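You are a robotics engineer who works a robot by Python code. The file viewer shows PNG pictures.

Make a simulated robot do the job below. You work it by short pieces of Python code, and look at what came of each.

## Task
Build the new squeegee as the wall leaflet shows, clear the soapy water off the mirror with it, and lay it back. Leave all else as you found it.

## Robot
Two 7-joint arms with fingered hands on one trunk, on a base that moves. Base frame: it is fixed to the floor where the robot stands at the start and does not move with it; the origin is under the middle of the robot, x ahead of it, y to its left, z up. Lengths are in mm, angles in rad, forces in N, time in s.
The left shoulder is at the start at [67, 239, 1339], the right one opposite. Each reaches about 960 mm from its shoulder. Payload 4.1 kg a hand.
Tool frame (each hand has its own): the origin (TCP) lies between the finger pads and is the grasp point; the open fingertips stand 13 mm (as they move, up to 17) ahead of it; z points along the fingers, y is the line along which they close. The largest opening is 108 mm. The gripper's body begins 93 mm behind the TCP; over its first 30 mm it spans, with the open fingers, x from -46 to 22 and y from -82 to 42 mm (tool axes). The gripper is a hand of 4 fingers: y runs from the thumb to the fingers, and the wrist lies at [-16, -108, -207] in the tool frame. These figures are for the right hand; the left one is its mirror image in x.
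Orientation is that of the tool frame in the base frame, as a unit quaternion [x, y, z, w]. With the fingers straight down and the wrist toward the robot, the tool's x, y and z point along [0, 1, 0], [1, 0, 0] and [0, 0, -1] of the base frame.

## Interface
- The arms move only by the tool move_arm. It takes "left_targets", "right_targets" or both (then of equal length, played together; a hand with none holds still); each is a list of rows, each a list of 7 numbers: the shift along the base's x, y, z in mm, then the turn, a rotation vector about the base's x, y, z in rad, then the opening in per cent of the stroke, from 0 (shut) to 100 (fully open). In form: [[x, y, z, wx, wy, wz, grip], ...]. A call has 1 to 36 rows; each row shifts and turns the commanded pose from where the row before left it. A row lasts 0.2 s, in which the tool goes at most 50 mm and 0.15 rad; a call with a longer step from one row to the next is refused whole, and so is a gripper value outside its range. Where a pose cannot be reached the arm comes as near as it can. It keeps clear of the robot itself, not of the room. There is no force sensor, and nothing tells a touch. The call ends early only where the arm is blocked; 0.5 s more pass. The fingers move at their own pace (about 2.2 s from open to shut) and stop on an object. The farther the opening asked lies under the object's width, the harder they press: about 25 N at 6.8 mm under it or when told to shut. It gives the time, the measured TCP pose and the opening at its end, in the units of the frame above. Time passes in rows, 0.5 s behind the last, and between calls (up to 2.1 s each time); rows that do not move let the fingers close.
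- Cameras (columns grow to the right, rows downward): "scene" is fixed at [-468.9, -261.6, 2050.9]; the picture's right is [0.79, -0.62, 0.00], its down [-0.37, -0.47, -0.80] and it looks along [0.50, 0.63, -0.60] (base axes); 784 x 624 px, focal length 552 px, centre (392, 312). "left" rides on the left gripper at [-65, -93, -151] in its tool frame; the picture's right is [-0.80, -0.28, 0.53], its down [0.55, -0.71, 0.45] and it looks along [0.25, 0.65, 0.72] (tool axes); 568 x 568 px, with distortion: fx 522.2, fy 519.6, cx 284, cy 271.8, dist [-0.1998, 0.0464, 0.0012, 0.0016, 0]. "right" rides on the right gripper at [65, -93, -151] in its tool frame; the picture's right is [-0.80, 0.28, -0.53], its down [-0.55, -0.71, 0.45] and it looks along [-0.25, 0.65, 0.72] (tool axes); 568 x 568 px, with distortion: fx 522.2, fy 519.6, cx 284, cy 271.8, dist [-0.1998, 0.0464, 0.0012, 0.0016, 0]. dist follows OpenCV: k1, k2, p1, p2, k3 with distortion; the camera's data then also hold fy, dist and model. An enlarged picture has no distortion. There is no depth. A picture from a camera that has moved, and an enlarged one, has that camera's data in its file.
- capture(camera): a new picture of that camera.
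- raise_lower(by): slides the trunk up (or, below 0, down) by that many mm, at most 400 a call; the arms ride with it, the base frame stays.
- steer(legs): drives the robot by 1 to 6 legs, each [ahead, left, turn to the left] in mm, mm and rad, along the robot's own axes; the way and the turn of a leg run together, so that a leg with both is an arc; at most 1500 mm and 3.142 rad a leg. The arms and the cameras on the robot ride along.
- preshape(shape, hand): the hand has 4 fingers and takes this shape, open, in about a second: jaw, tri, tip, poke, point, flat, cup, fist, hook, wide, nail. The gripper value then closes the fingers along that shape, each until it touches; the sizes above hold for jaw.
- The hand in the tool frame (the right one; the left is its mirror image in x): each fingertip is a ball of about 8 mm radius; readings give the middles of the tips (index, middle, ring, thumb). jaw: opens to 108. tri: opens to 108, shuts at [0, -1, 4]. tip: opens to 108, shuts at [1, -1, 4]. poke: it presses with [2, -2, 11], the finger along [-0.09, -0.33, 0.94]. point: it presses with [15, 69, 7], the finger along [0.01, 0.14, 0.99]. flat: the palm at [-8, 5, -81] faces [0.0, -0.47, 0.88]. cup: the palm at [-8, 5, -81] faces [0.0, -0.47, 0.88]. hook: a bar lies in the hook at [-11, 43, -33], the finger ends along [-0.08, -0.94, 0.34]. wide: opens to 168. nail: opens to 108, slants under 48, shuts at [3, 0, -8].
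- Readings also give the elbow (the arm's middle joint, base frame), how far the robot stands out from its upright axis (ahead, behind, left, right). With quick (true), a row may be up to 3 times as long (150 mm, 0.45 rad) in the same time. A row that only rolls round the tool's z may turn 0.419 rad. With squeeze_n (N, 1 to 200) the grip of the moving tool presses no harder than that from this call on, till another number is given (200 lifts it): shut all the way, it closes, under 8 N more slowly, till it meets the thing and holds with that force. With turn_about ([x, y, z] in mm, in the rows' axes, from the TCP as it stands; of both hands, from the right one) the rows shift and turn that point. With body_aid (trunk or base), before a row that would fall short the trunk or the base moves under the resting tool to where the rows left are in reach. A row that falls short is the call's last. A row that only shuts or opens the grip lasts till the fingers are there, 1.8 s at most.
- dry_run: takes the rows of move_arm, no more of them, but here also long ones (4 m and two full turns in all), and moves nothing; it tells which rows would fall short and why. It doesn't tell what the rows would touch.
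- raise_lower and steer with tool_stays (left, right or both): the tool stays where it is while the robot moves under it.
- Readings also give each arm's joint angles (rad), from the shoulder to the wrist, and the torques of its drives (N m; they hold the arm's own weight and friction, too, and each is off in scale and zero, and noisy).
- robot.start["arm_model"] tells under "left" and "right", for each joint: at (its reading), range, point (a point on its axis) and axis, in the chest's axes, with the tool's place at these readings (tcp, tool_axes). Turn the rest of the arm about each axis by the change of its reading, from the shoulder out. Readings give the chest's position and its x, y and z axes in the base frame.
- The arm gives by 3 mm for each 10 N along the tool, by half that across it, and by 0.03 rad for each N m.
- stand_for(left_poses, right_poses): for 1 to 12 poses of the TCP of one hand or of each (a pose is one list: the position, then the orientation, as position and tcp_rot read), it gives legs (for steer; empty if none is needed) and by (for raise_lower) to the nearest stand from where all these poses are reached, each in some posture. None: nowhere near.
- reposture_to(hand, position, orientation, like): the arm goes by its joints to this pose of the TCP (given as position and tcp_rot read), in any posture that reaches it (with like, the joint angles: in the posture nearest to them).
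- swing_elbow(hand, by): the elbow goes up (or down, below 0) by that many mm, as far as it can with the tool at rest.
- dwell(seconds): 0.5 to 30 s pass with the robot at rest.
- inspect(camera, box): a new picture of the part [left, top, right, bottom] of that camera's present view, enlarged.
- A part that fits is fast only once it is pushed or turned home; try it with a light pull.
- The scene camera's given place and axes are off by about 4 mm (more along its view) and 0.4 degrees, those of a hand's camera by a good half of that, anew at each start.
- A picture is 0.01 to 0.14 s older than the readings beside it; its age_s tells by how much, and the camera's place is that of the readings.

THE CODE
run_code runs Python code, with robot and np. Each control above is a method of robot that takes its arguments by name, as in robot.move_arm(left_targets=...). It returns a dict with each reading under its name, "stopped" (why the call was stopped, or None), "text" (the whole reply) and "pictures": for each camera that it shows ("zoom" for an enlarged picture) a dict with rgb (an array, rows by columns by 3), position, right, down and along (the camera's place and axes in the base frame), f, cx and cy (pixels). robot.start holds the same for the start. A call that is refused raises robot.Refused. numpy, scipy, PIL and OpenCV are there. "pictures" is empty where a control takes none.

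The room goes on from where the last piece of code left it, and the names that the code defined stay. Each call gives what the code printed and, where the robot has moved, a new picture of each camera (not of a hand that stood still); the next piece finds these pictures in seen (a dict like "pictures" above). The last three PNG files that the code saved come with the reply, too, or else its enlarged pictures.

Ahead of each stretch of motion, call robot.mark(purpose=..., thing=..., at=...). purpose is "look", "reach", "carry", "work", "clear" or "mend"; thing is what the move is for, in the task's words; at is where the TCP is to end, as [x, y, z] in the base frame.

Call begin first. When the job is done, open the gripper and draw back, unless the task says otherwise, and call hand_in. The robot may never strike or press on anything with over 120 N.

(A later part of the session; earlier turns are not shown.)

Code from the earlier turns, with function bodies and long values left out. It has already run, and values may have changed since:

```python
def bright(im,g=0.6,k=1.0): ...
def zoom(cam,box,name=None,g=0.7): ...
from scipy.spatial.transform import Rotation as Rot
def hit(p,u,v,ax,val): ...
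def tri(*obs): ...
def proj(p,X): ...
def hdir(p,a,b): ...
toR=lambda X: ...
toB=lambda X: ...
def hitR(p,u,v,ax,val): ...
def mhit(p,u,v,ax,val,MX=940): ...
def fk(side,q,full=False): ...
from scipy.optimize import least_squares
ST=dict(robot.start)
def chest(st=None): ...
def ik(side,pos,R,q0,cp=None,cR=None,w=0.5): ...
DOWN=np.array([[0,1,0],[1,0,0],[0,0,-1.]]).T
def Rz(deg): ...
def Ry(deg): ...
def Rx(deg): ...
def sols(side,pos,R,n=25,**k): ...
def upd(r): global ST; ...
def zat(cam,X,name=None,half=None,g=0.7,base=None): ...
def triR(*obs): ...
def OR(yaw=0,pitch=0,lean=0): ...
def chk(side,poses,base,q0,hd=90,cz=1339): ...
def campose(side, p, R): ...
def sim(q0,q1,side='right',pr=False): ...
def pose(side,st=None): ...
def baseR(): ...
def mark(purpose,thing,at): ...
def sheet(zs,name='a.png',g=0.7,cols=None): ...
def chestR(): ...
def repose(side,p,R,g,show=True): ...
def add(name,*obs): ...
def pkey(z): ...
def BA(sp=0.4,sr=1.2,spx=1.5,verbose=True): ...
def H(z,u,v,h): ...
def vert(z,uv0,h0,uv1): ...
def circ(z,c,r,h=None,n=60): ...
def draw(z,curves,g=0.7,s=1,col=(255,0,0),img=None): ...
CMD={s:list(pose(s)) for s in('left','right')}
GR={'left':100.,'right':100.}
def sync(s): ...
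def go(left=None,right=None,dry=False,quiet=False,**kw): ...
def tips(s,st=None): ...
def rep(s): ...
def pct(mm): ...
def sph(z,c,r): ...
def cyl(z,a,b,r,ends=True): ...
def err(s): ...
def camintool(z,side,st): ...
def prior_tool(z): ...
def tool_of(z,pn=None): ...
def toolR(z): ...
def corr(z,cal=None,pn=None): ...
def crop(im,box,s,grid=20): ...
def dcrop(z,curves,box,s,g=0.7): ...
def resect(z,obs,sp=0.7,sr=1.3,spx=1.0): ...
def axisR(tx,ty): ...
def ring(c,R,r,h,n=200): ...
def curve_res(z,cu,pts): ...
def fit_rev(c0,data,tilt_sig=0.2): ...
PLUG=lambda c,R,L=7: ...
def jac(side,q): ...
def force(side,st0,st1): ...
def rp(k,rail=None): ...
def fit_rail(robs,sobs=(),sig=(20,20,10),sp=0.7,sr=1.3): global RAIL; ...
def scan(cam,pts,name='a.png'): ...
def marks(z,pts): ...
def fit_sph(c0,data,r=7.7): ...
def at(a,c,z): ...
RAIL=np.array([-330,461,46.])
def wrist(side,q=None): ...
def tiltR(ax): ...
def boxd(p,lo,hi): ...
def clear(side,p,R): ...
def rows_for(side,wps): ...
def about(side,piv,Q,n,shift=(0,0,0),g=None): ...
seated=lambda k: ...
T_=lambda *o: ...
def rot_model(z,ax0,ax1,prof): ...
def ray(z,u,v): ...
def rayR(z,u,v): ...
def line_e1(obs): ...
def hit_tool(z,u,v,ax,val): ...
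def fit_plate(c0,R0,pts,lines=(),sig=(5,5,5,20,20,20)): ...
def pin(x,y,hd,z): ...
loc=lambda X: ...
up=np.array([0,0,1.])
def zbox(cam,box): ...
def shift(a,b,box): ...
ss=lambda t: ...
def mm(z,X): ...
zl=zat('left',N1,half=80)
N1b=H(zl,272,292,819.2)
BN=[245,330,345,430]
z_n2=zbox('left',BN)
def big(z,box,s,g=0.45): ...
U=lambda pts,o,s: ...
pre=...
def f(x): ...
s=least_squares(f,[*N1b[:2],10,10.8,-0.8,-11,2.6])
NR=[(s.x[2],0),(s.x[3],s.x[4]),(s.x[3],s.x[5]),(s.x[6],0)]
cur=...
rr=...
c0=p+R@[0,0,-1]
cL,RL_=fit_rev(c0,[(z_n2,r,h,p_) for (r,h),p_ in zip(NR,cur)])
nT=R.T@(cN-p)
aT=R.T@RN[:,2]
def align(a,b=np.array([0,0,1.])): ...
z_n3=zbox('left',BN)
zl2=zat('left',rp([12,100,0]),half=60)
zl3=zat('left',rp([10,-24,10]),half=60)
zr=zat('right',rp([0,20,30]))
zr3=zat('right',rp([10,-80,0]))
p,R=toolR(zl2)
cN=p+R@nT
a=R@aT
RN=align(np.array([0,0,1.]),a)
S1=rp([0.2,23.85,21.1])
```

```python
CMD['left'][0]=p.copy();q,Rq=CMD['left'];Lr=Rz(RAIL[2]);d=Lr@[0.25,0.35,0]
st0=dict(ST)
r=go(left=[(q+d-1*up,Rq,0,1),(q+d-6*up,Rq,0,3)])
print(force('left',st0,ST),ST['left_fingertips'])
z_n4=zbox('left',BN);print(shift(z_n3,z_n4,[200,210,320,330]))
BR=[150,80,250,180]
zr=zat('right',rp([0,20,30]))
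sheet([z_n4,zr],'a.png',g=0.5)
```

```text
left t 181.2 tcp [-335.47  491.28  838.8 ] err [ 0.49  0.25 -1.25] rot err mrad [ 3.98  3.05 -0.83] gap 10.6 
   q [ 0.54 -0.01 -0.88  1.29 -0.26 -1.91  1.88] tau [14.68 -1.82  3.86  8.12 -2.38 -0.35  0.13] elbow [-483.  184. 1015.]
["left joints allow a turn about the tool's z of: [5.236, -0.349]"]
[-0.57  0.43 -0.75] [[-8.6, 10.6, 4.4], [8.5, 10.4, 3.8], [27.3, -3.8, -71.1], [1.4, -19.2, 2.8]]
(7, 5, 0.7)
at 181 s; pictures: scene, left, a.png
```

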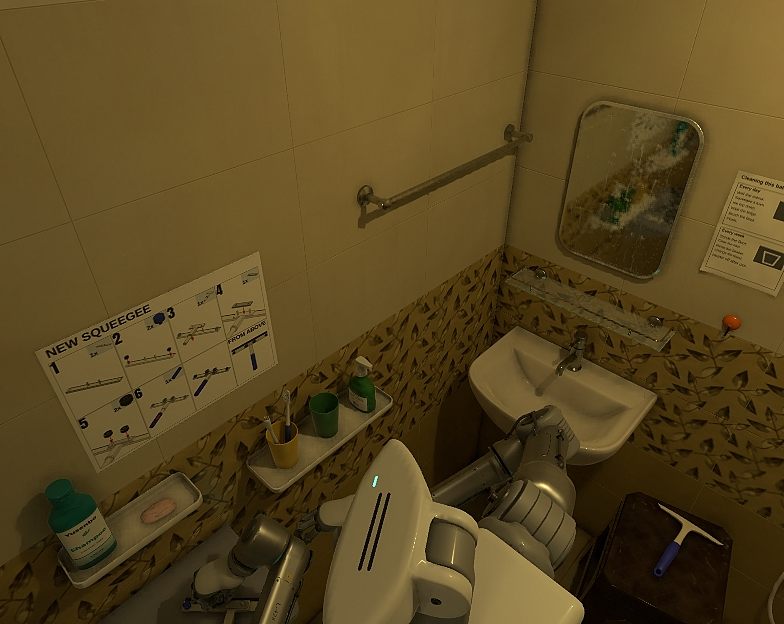

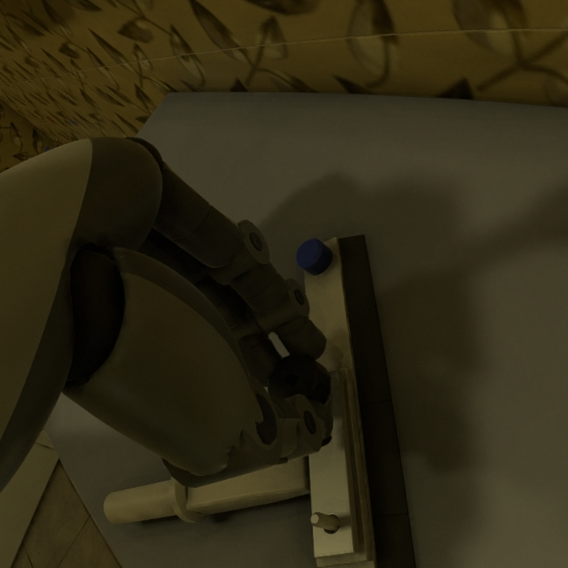

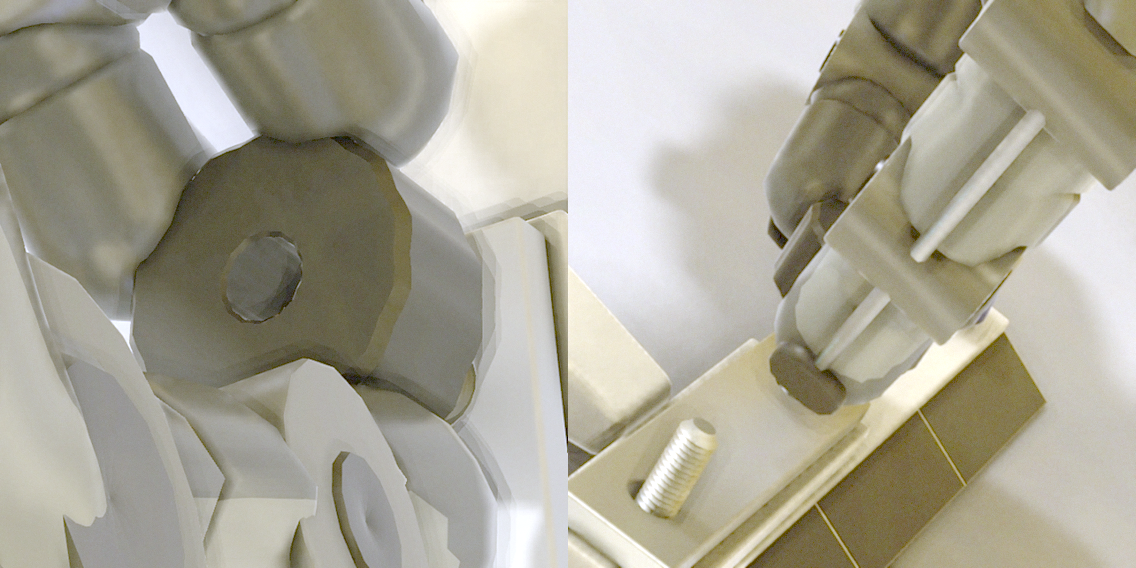

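```python
q,Rq=CMD['left']
st0=dict(ST)
r=go(left=[(q-4*up,Rq,0,3)])
print(force('left',st0,ST),ST['left_fingertips'])
z_n5=zbox('left',BN);print(shift(z_n4,z_n5,[200,210,320,330]))
zr0=zr;zr=zat('right',rp([0,20,30]))
sheet([z_n5,zr],'a.png',g=0.5)
```

```text
left t 182.3 tcp [-335.89  491.14  836.  ] err [ 0.07  0.11 -0.05] rot err mrad [4.03 3.   0.84] gap 10.6 
   q [ 0.53 -0.01 -0.88  1.28 -0.26 -1.89  1.89] tau [14.43 -1.27  4.8   7.72 -2.36 -0.22  0.12] elbow [-483.  181. 1020.]
["left joints allow a turn about the tool's z of: [5.236, -0.349]"]
[ 0.59 -1.14  1.28] [[-8.6, 10.6, 4.4], [8.5, 10.4, 3.8], [27.3, -3.8, -71.1], [0.4, -18.7, 5.1]]
(0, 0, 0.75)
at 182 s; pictures: scene, left, a.png
```

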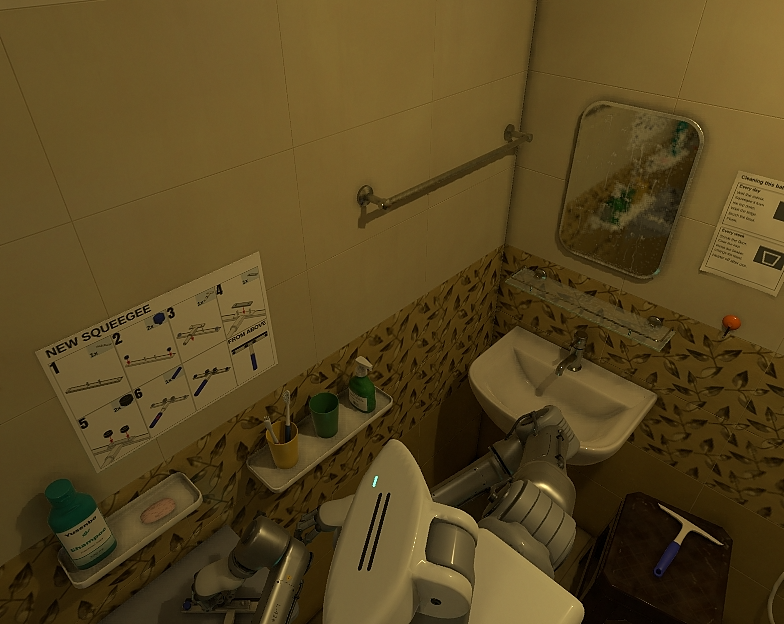

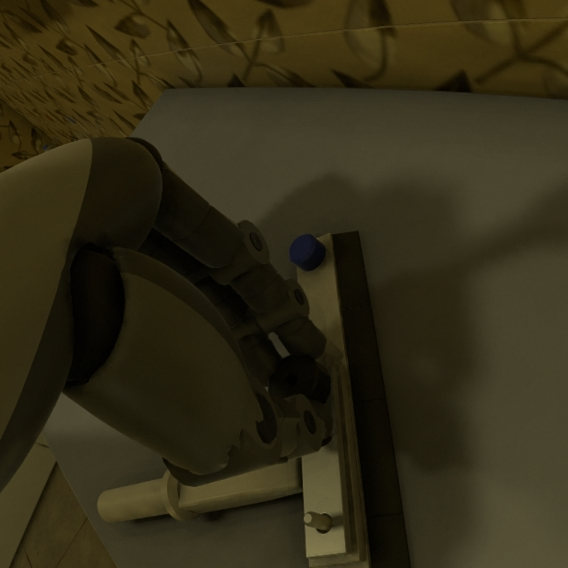

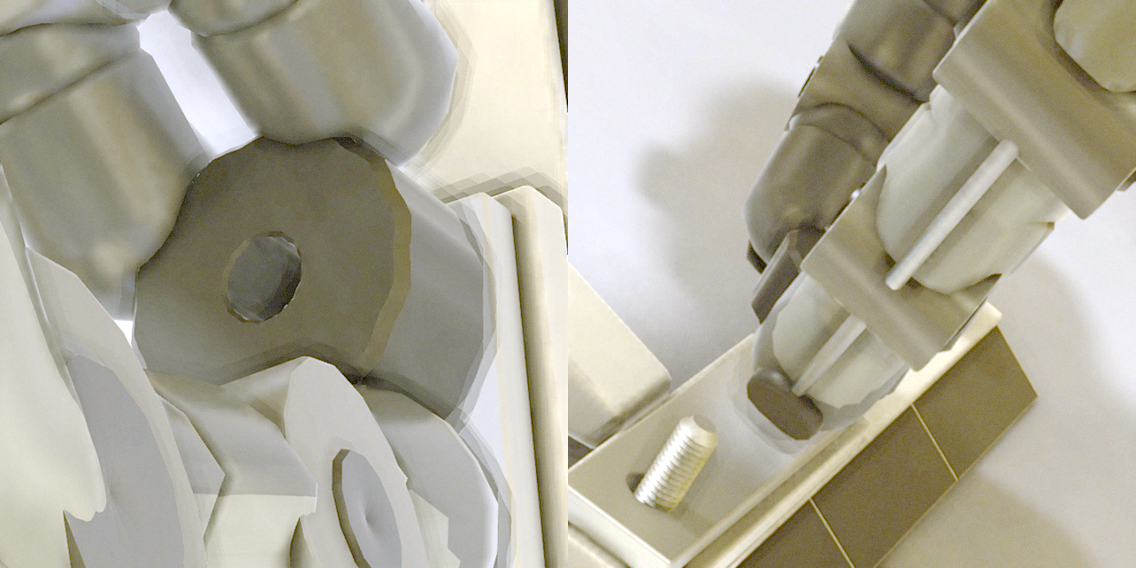

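```python
q,Rq=CMD['left']
st0=dict(ST);BRR=[128,62,223,157]
za_=zbox('right',BRR)
r=go(left=[(q-3*up,Rq,0,3)])
print(force('left',st0,ST),ST['left_fingertips'])
z_n6=zbox('left',BN);print(shift(z_n5,z_n6,[200,210,320,330]))
zb_=zbox('right',BRR)
sheet([z_n6,za_,zb_],'a.png',g=0.5)
```

```text
left t 183.5 tcp [-336.72  492.38  834.4 ] err [-0.76  1.35  1.35] rot err mrad [4.03 3.   0.84] gap 10.7 
   q [ 0.53 -0.01 -0.88  1.28 -0.26 -1.89  1.89] tau [14.33 -1.82  3.82  7.46 -2.02 -0.04  0.13] elbow [-483.  181. 1020.]
["left joints allow a turn about the tool's z of: [5.236, -0.349]"]
[-1.09  0.21  1.27] [[-9.9, 9.8, 4.2], [8.5, 10.4, 3.8], [27.3, -3.8, -71.1], [0.4, -18.7, 5.1]]
(-6, -4, 0.87)
at 184 s; pictures: scene, a.png
```

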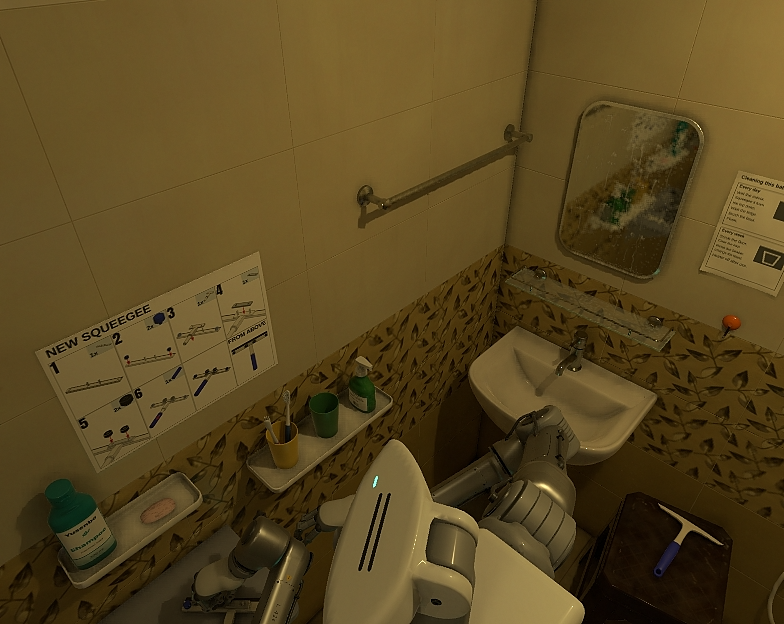

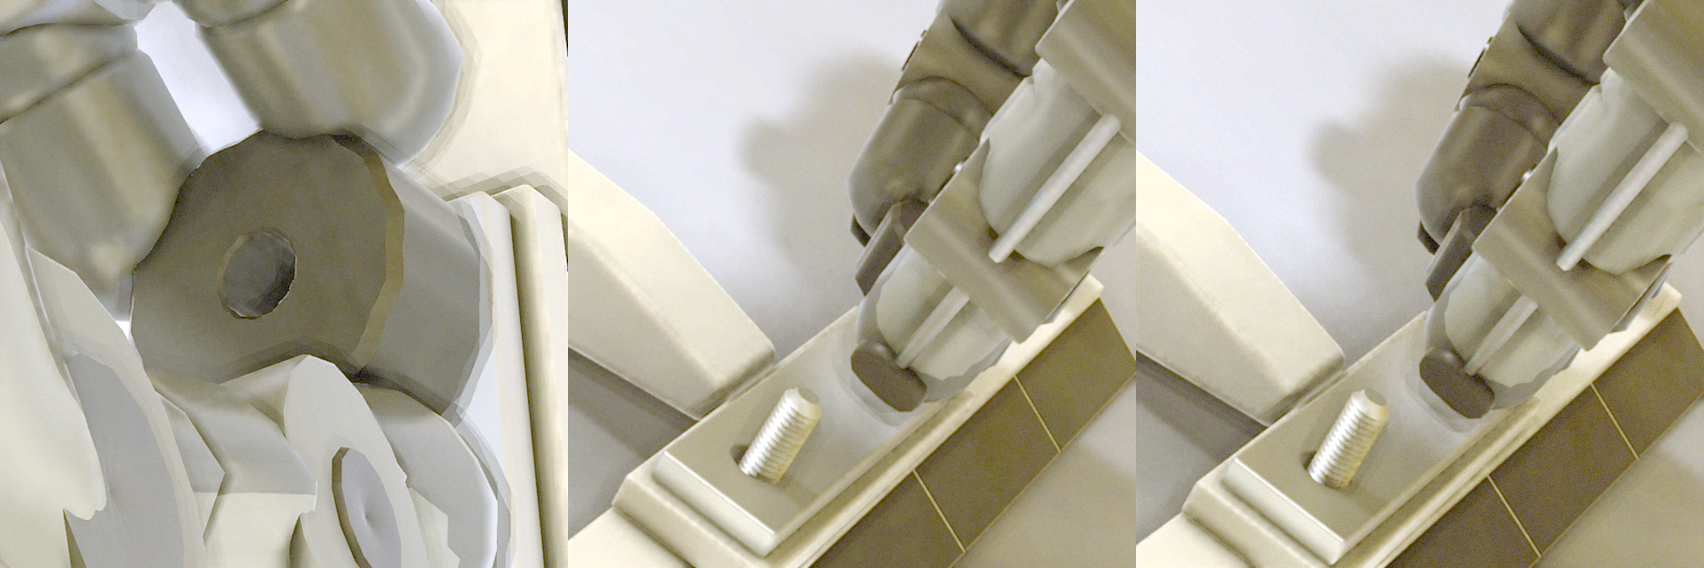

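```python
RH=OR(28,38,0);TI=np.array([8.7,61.5,3.7])
PLUG=rp([0,-99,10.05]);phold=PLUG+[0,0,8]-RH@TI;print(phold,CMD['right'])
sync('right')
w=[(phold+[25,0,32],OR(32,33,0),100,4),(phold+[0,0,8],RH,100,3)]
go(right=w+[(phold-4*up,RH,100,1)],dry=True)
cp,cR=chestR();q_,e=ik('right',phold,RH,ST['right_joint angles'],cp=cp,cR=cR);print(q_,e,(cp+cR@fk('right',q_,True)[2][3]).round(),(phold+RH@[65,-93,-151]).round())
```

```text
[-219.86  360.71  790.76] [array([-104.93,  400.  ,  870.3 ]), array([[-0.68, -0.71, -0.19],
       [-0.73,  0.66,  0.17],
       [ 0.  ,  0.26, -0.97]])]
8 rows; every row is in reach
right fingertips at the last pose, as now bent (base frame): [[-309.0, 359.0, 821.0], [-294.0, 371.0, 822.0], [-278.0, 380.0, 825.0], [-238.0, 291.0, 747.0]]
[ 0.31  0.71 -1.42  1.58 -1.36 -0.74  2.18] 0.005899345337072763 [ 170.   85. 1046.] [-199.  183.  852.]
at 184 s; pictures: scene
```

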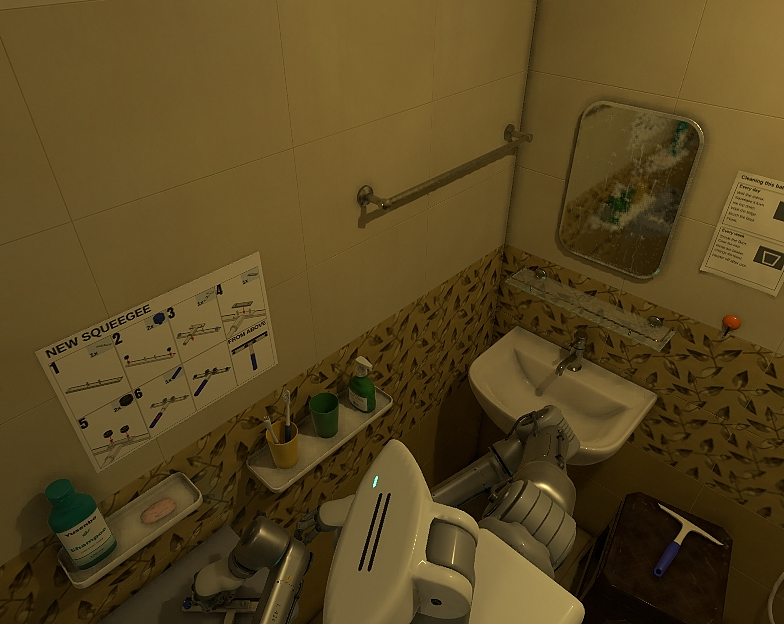

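```python
mark('reach','rail',phold)
r=go(right=w)
T=tips('right');print(T,PLUG)
zr=zat('right',PLUG,half=70);zr2=zat('right',rp([0,0,18]))
sheet([draw(zr,[ring(PLUG,np.eye(3),8.3,0),[T[0]]]),marks(zr2,['stud1','stud2'])],'a.png',g=0.55)
```

```text
right t 186.2 tcp [-220.54  360.46  798.8 ] err [-0.68 -0.26  0.04] rot err mrad [-2.16 -0.88  1.86] gap 107.9 
   q [-0.3   0.21 -0.57  1.67 -0.68 -0.    0.7 ] tau [ 3.28  0.43  0.04  9.66 -0.78  0.94  0.13] elbow [  -1. -126.  972.]
["right joints allow a turn about the tool's z of: [0.349, -2.269]"]
[[-251.97  400.84  833.32]
 [-235.62  409.94  833.07]
 [-218.9   416.19  836.92]
 [-193.14  322.29  760.3 ]] [-251.37  401.43  817.7 ]
at 186 s; pictures: scene, right, a.png
```

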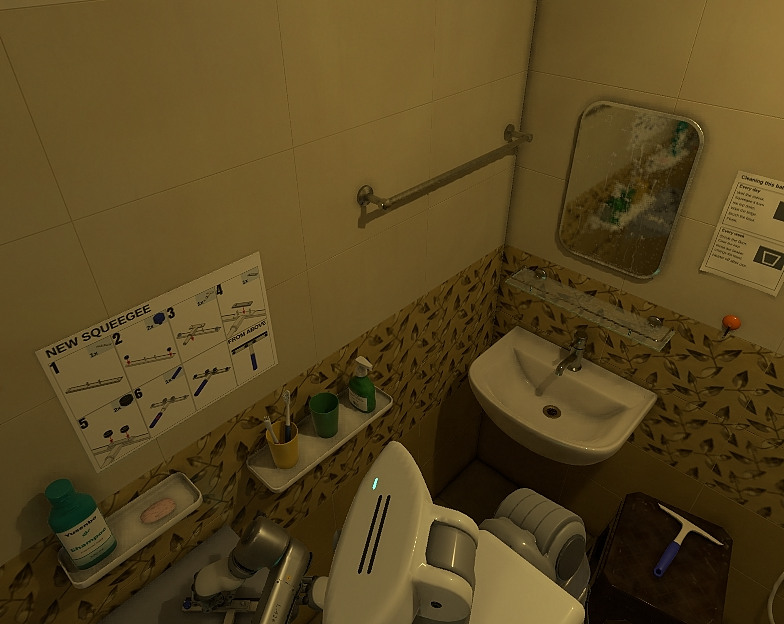

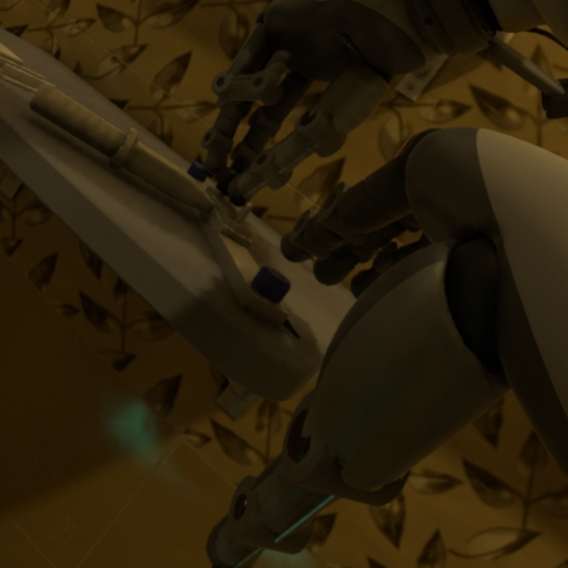

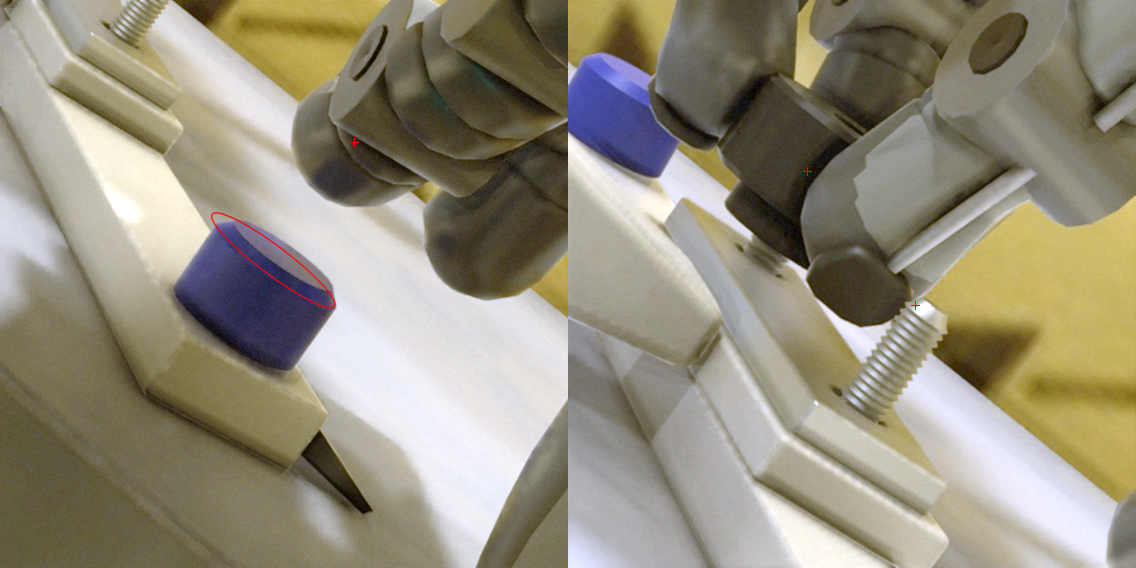

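```python
q,Rq=CMD['right'];rt=Rz(28)@[1,0,0]
st0=dict(ST)
mark('work','rail',q-12*up)
r=go(right=[(q+2*rt-6*up,Rq,100,1),(q+2*rt-12*up,Rq,100,2)])
print(force('right',st0,ST),ST['right_fingertips'])
zr=zat('right',PLUG,half=70);zr2=zat('right',rp([0,0,18]))
sheet([zr,zr2],'a.png',g=0.55)
```

```text
right t 187.3 tcp [-217.97  362.1   788.9 ] err [0.13 0.44 2.14] rot err mrad [2.   1.09 4.46] gap 107.9 
   q [-0.3   0.18 -0.55  1.63 -0.68  0.04  0.68] tau [ 1.89 -0.41  0.34  7.88 -0.72  0.69  0.  ] elbow [  -7. -128.  967.]
["right joints allow a turn about the tool's z of: [0.349, -2.269]"]
[ 0.84 -1.43  3.02] [[8.2, 63.5, 2.8], [-10.0, 61.1, 4.1], [-27.7, 61.6, -0.4], [-6.2, -60.4, 1.8]]
at 187 s; pictures: scene, right, a.png
```

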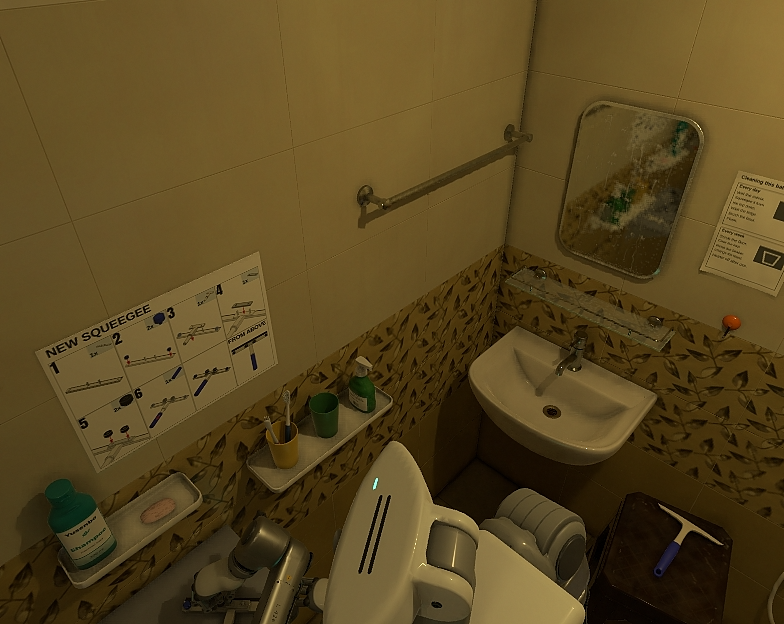

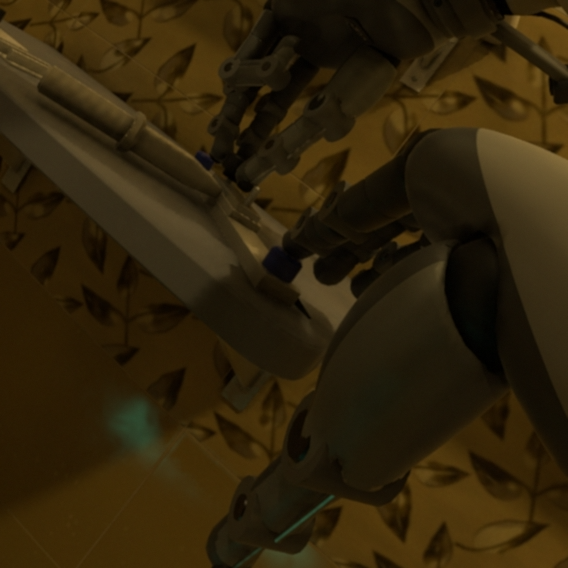

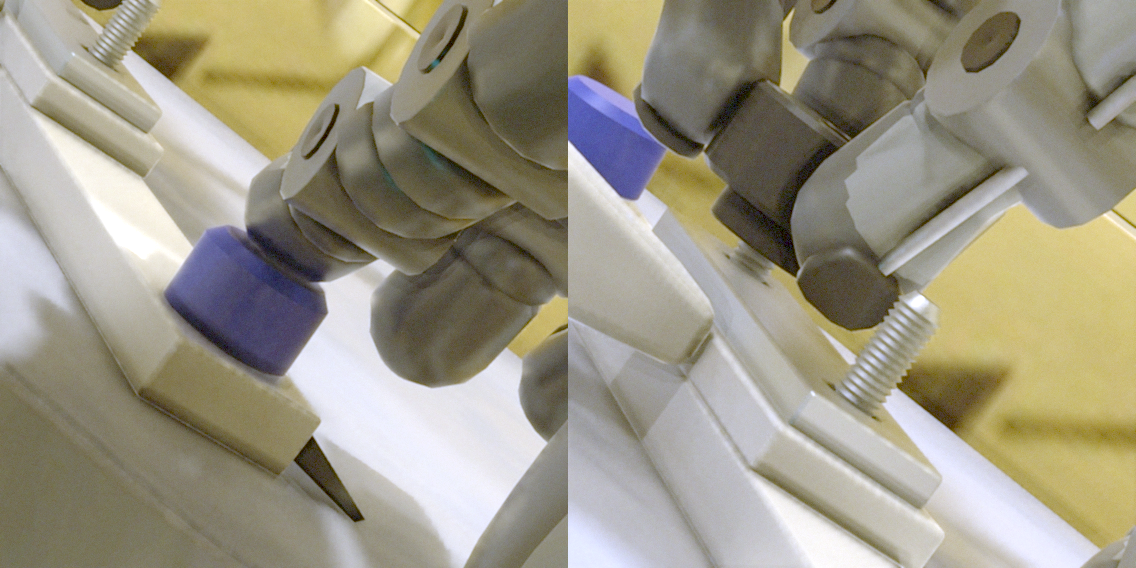

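```python
NT=np.array([-0.6,-2.8,3.5])
def turn(deg,dz=0,g=0,piv=None,step=8.4):
    q,Rq=CMD['left'];piv=q+Rq@NT if piv is None else piv
    n=int(np.ceil(abs(deg)/step));return about('left',piv,Rz(deg),n,(0,0,dz),g)
BG=[205,130,300,225]
zg0=zbox('right',BG)
mark('work','thumb nut',CMD['left'][0])
r=go(left=turn(-50))
zg1=zbox('right',BG);z_n7=zbox('left',BN);print(ST['left_fingertips'])
sheet([zg0,zg1,z_n7],'a.png',g=0.5)
```

```text
left t 190.3 tcp [-336.18  491.29  833.1 ] err [-1.79 -1.27  0.05] rot err mrad [1.4  1.82 0.39] gap 12.1 
   q [ 0.5   0.33 -1.09  1.64 -0.12 -1.42  1.38] tau [12.38  2.67  6.94  6.84 -1.77  0.14  0.09] elbow [-609.  183. 1023.]
["left joints allow a turn about the tool's z of: [1.571, -1.396]"]
[[-10.0, 11.6, 3.7], [9.8, 9.8, 3.9], [27.3, -3.8, -71.1], [1.1, -18.8, 3.0]]
at 190 s; pictures: scene, left, a.png
```

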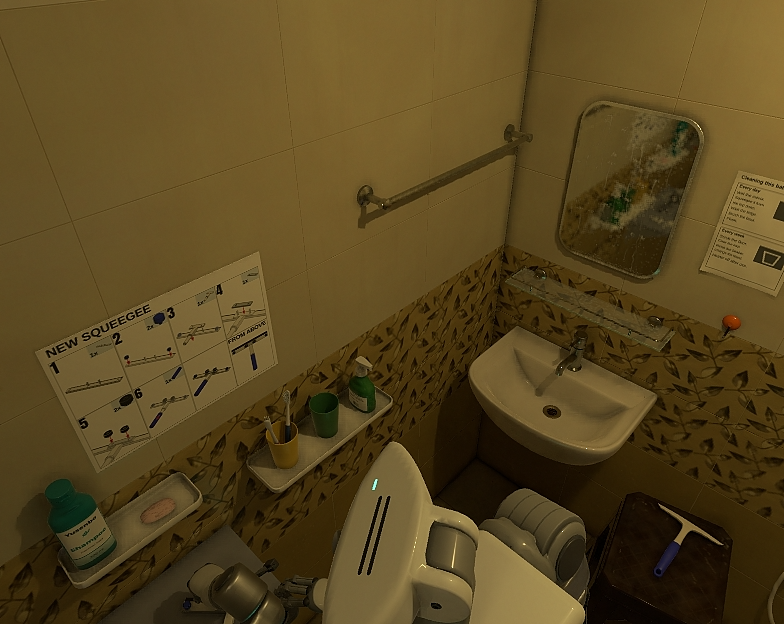

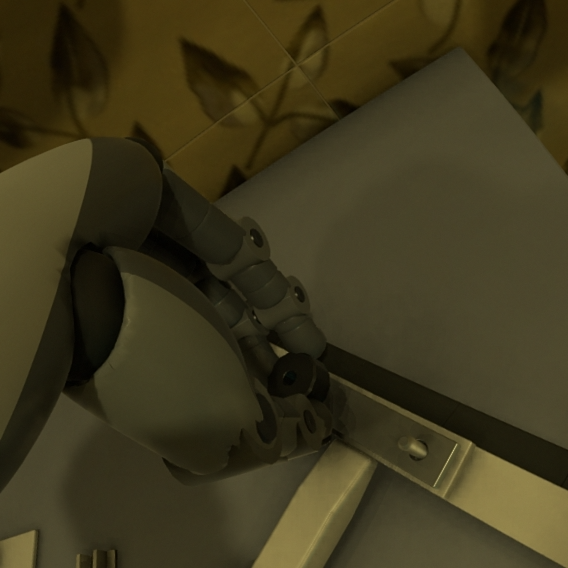

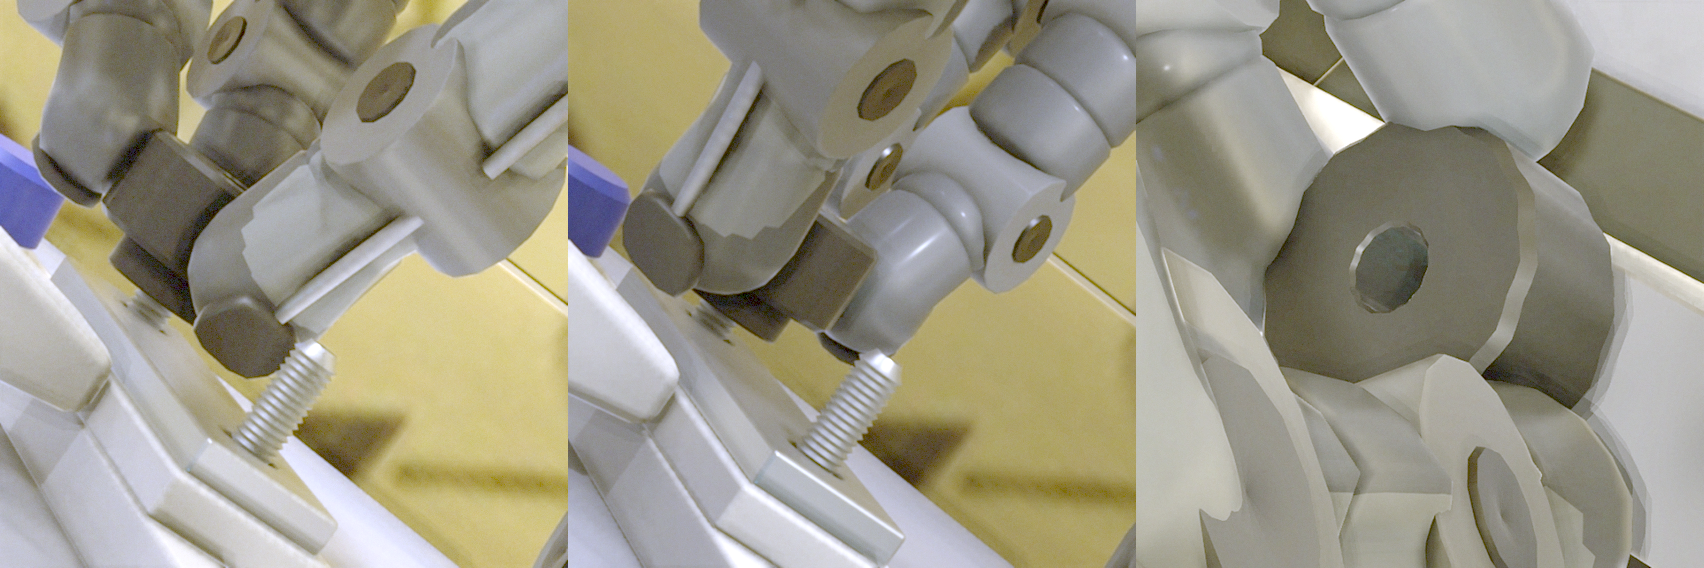

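```python
r=go(left=turn(-88,dz=-0.2))
zg2=zbox('right',BG);z_n8=zbox('left',BN);print(ST['left_fingertips'])
sheet([big(z,[60,170,260,370],3,0.55) for z in (zg0,zg1,zg2)],'a.png');sheet([zg2,z_n8],'b.png',g=0.5)
```

```text
left t 193.0 tcp [-331.84  491.85  833.7 ] err [-0.73  0.81  0.85] rot err mrad [ -3.27 -10.44   0.57] gap 11.9 
   q [ 1.25  0.67 -1.98  1.62  1.14 -0.07  0.1 ] tau [18.47  7.27  8.06  0.78 -0.87  0.95  0.17] elbow [-667.  343. 1263.]
["left joints allow a turn about the tool's z of: [0.0, 0.0]"]
[[-10.0, 11.6, 3.7], [9.8, 9.8, 3.9], [27.3, -3.8, -71.1], [1.1, -18.8, 3.0]]
at 193 s; pictures: scene, left, a.png, b.png
```

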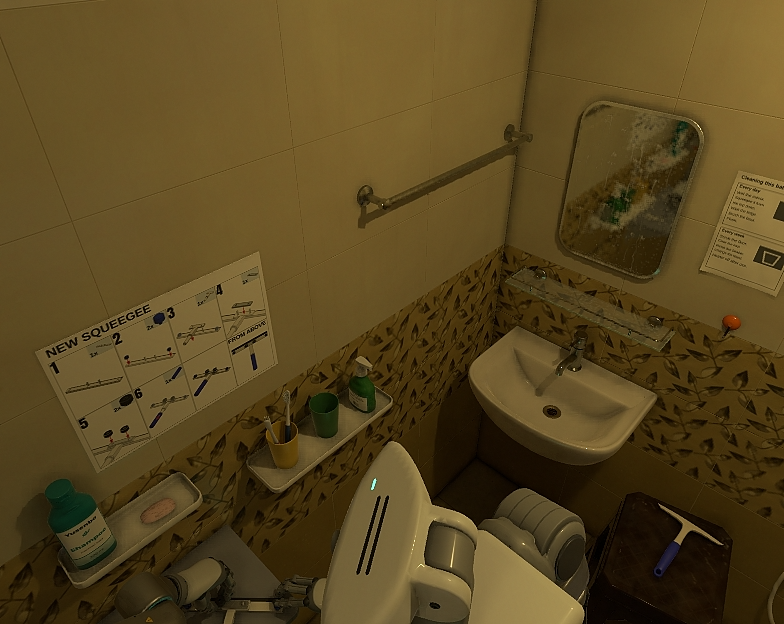

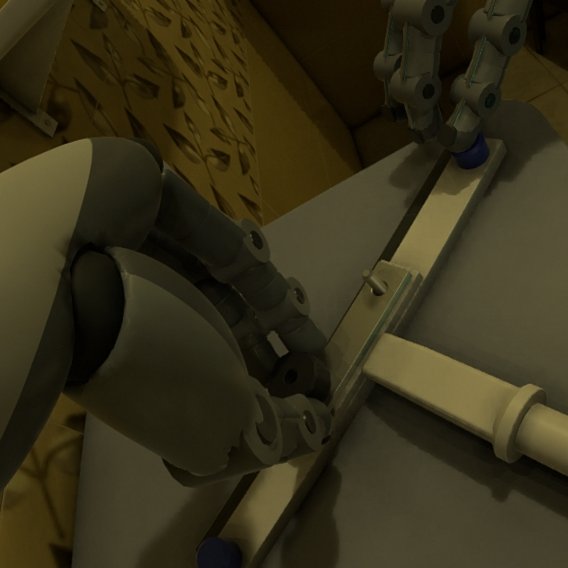

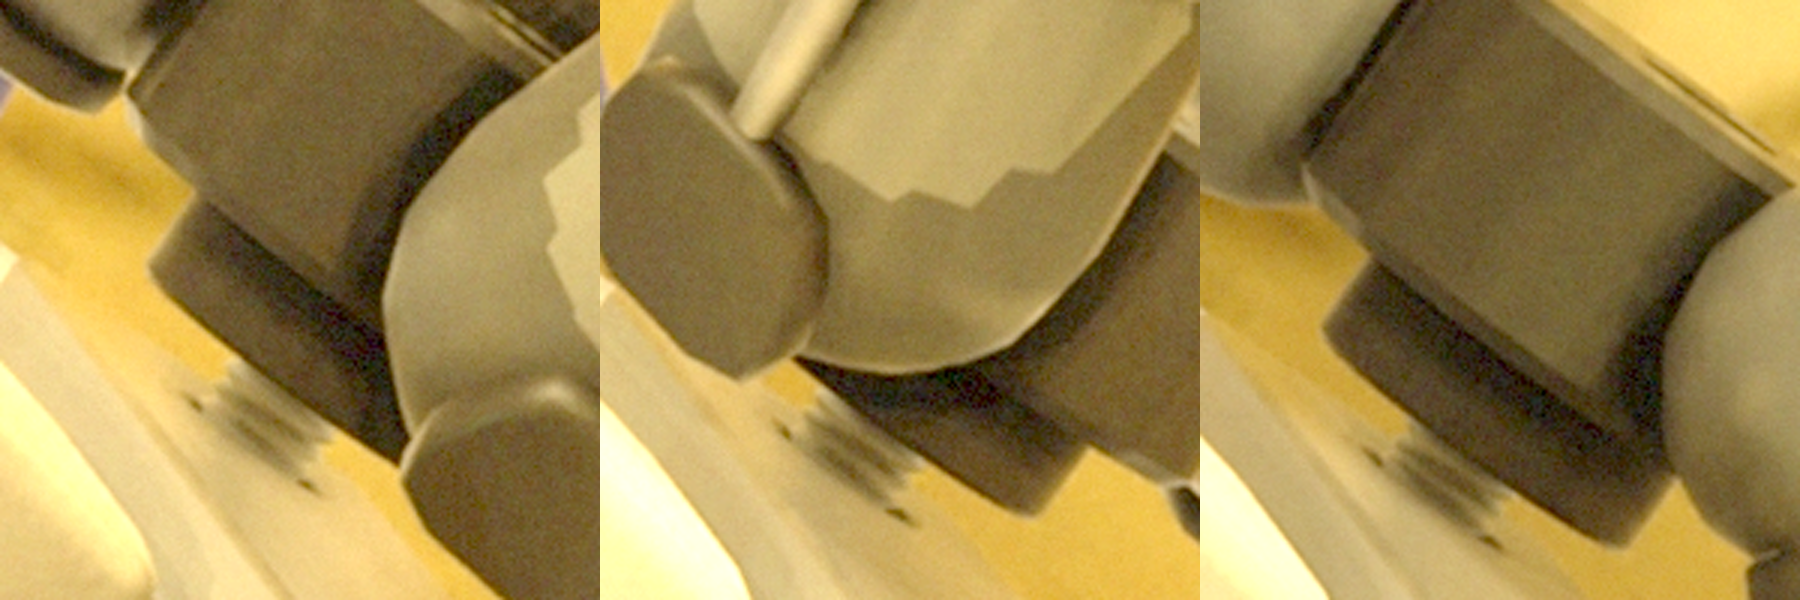

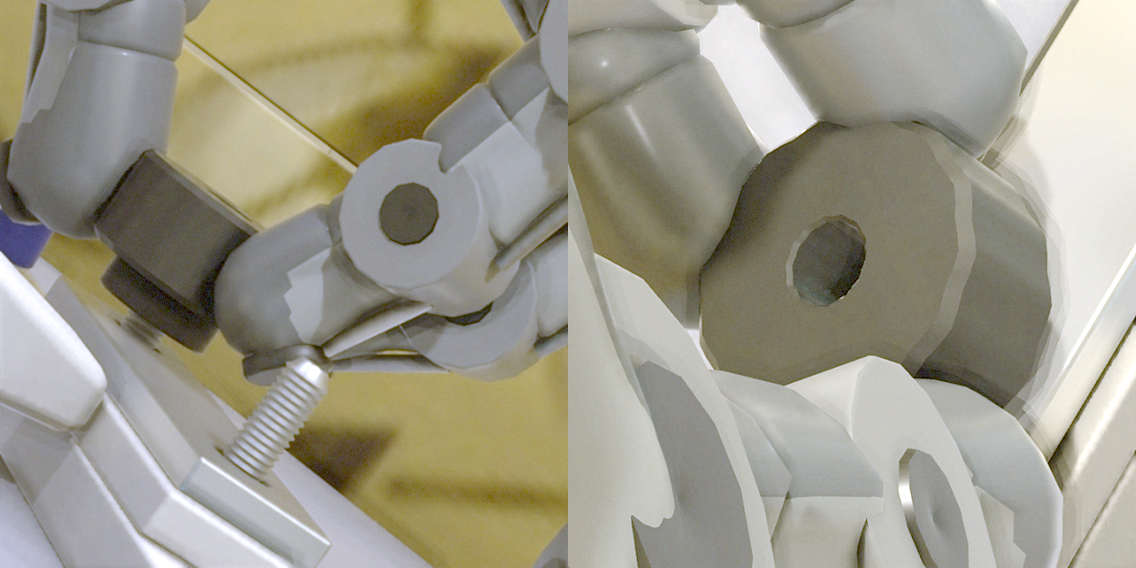

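```python
print(CMD['left'],Rot.from_matrix(CMD['left'][1]@DOWN.T).as_euler('ZYX',degrees=True))
```

```text
[array([-331.12,  491.04,  832.85]), array([[-0.17,  0.98,  0.07],
       [ 0.98,  0.17,  0.04],
       [ 0.03,  0.07, -1.  ]])] [ 9.88 -4.07  1.51]
at 193 s; pictures: none, as the robot has not moved
```

```python
def yaw_of(R): y=R[:,1];return np.degrees(np.arctan2(y[1],y[0]))-90
def spin(segs,dry=False,**kw):
    """segs: ('g',pct) | ('to',R,n) | ('roll',deg,step_rad); all about the nut's axis"""
    q,Rq=CMD['left'];piv=q+Rq@NT;g=GR['left'];rows=[];Q=Rq.copy()
    for s in segs:
        if s[0]=='g': g=s[1];rows.append([0,0,0,0,0,0,g]);continue
        if s[0]=='to': w=Rot.from_matrix(s[1]@Q.T).as_rotvec();n=s[2]
        else: w=-Q[:,2]*np.radians(s[1]);n=int(np.ceil(abs(np.radians(s[1]))/s[2]))
        for i in range(n):
            rows.append([0,0,0,*map(float,toB(w/n)),g]);Q=Rot.from_rotvec(w/n).as_matrix()@Q
            c=clear('left',piv-Q@NT,Q);assert c[0]>12,c
    if dry: return rows
    r=upd(robot.move_arm(left_targets=rows,turn_about=[float(v) for v in toB(Rq@NT)],**kw))
    CMD['left']=[piv-Q@NT,Q];GR['left']=g;rep('left')
    extra=[l for l in r['text'].split('\n') if l.split(':')[0] not in robot.start];print(extra)
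    return r
mark('work','thumb nut',CMD['left'][0])
r=spin([('g',pct(32)),('to',OR(-64,0,0),3),('roll',128,0.33)])
zg3=zbox('right',BG);z_n9=zbox('left',BN);print(ST['left_fingertips'])
sheet([zg3,z_n9],'b.png',g=0.5)
```

```text
left t 196.9 tcp [-337.38  491.36  832.3 ] err [-1.06  0.57 -0.35] rot err mrad [-0.   -0.    1.64] gap 32.4 
   q [ 0.58  0.04 -0.93  1.31 -0.07 -1.93  2.06] tau [15.74 -1.68  4.84  7.35 -2.42 -0.55  0.14] elbow [-499.  200. 1026.]
["left joints allow a turn about the tool's z of: [2.443, -0.349]"]
[[-9.6, 23.2, 4.5], [8.8, 24.5, 4.3], [27.0, -6.4, -60.1], [2.4, -24.3, 2.9]]
at 197 s; pictures: scene, left, b.png
```

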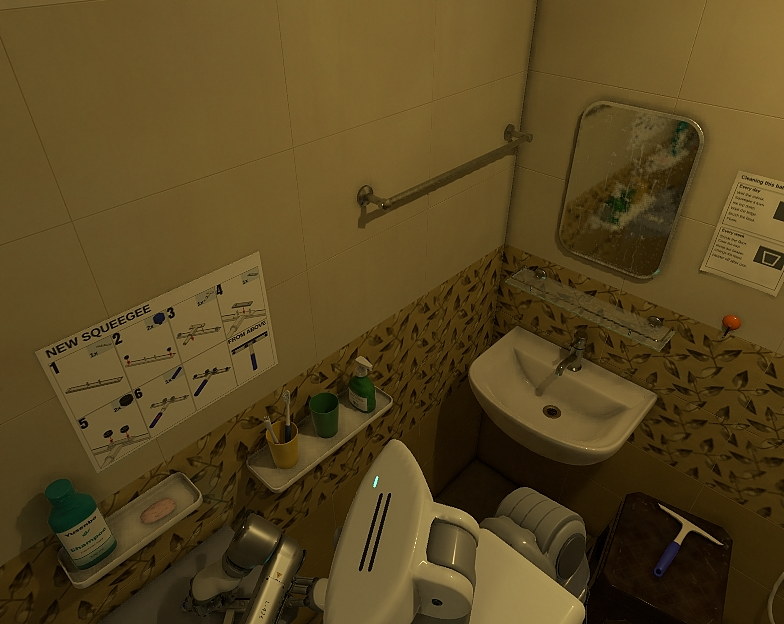

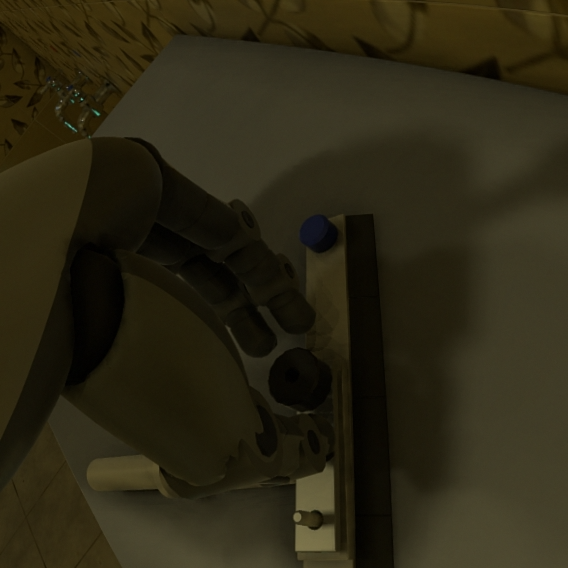

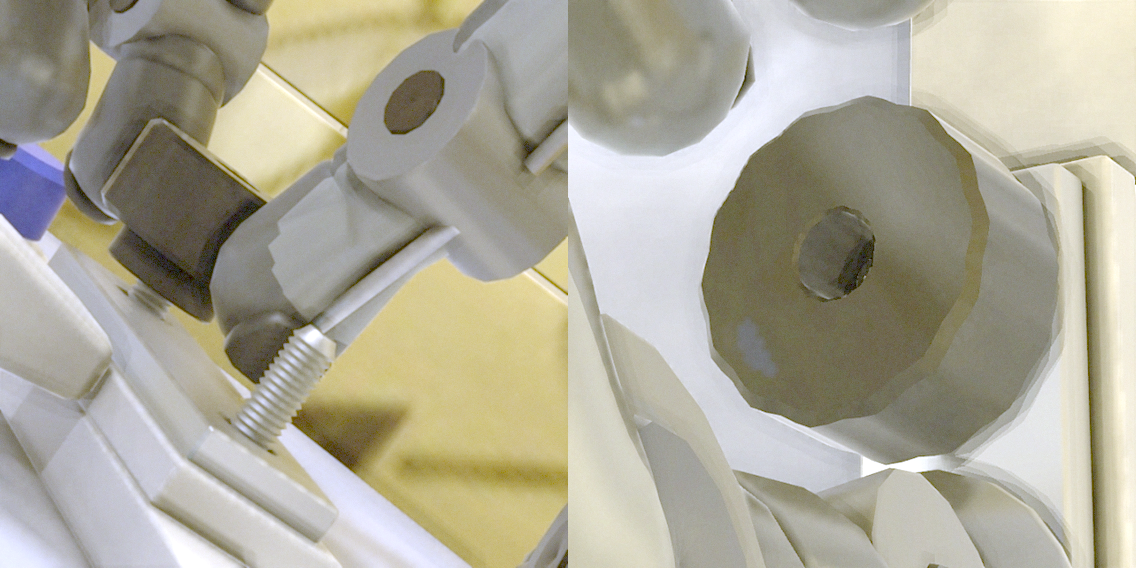

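```python
r=spin([('g',0),('roll',-136,0.3)],squeeze_n=12)
zg4=zbox('right',BG);z_n10=zbox('left',BN);print(ST['left_fingertips'])
r=spin([('g',pct(32)),('roll',136,0.34),('g',0),('roll',-136,0.3)])
zg5=zbox('right',BG);z_n11=zbox('left',BN);print(ST['left_fingertips'])
sheet([big(z,[60,190,260,390],3,0.55) for z in (zg2,zg4,zg5)],'a.png');sheet([z_n10,z_n11],'b.png',g=0.5)
```

```text
left t 200.0 tcp [-331.92  491.36  832.6 ] err [-0.86 -0.19 -0.05] rot err mrad [-2.35 -5.87  2.75] gap 10.6 
   q [ 1.1   0.7  -1.73  1.66  1.   -0.35  0.23] tau [18.73  7.29 10.04  3.05 -1.35  1.28  0.18] elbow [-690.  319. 1223.]
["left joints allow a turn about the tool's z of: [0.0, -2.793]"]
[[-9.8, 13.8, 3.4], [10.1, 4.5, 2.1], [28.2, -4.1, -71.9], [-0.2, -15.9, 2.6]]
left t 207.2 tcp [-331.52  492.01  832.8 ] err [-0.46  0.46  0.15] rot err mrad [-5.17 -6.11  2.75] gap 0.0 
   q [ 1.09  0.69 -1.72  1.65  1.02 -0.36  0.2 ] tau [18.1   6.55 10.41  3.36 -1.33  1.23  0.2 ] elbow [-690.  318. 1222.]
["left joints allow a turn about the tool's z of: [0.0, -2.793]"]
[[-9.0, 6.8, 3.8], [9.8, 1.3, 3.4], [26.9, -6.5, -68.3], [-1.5, -2.9, 3.1]]
at 207 s; pictures: scene, left, a.png, b.png
```

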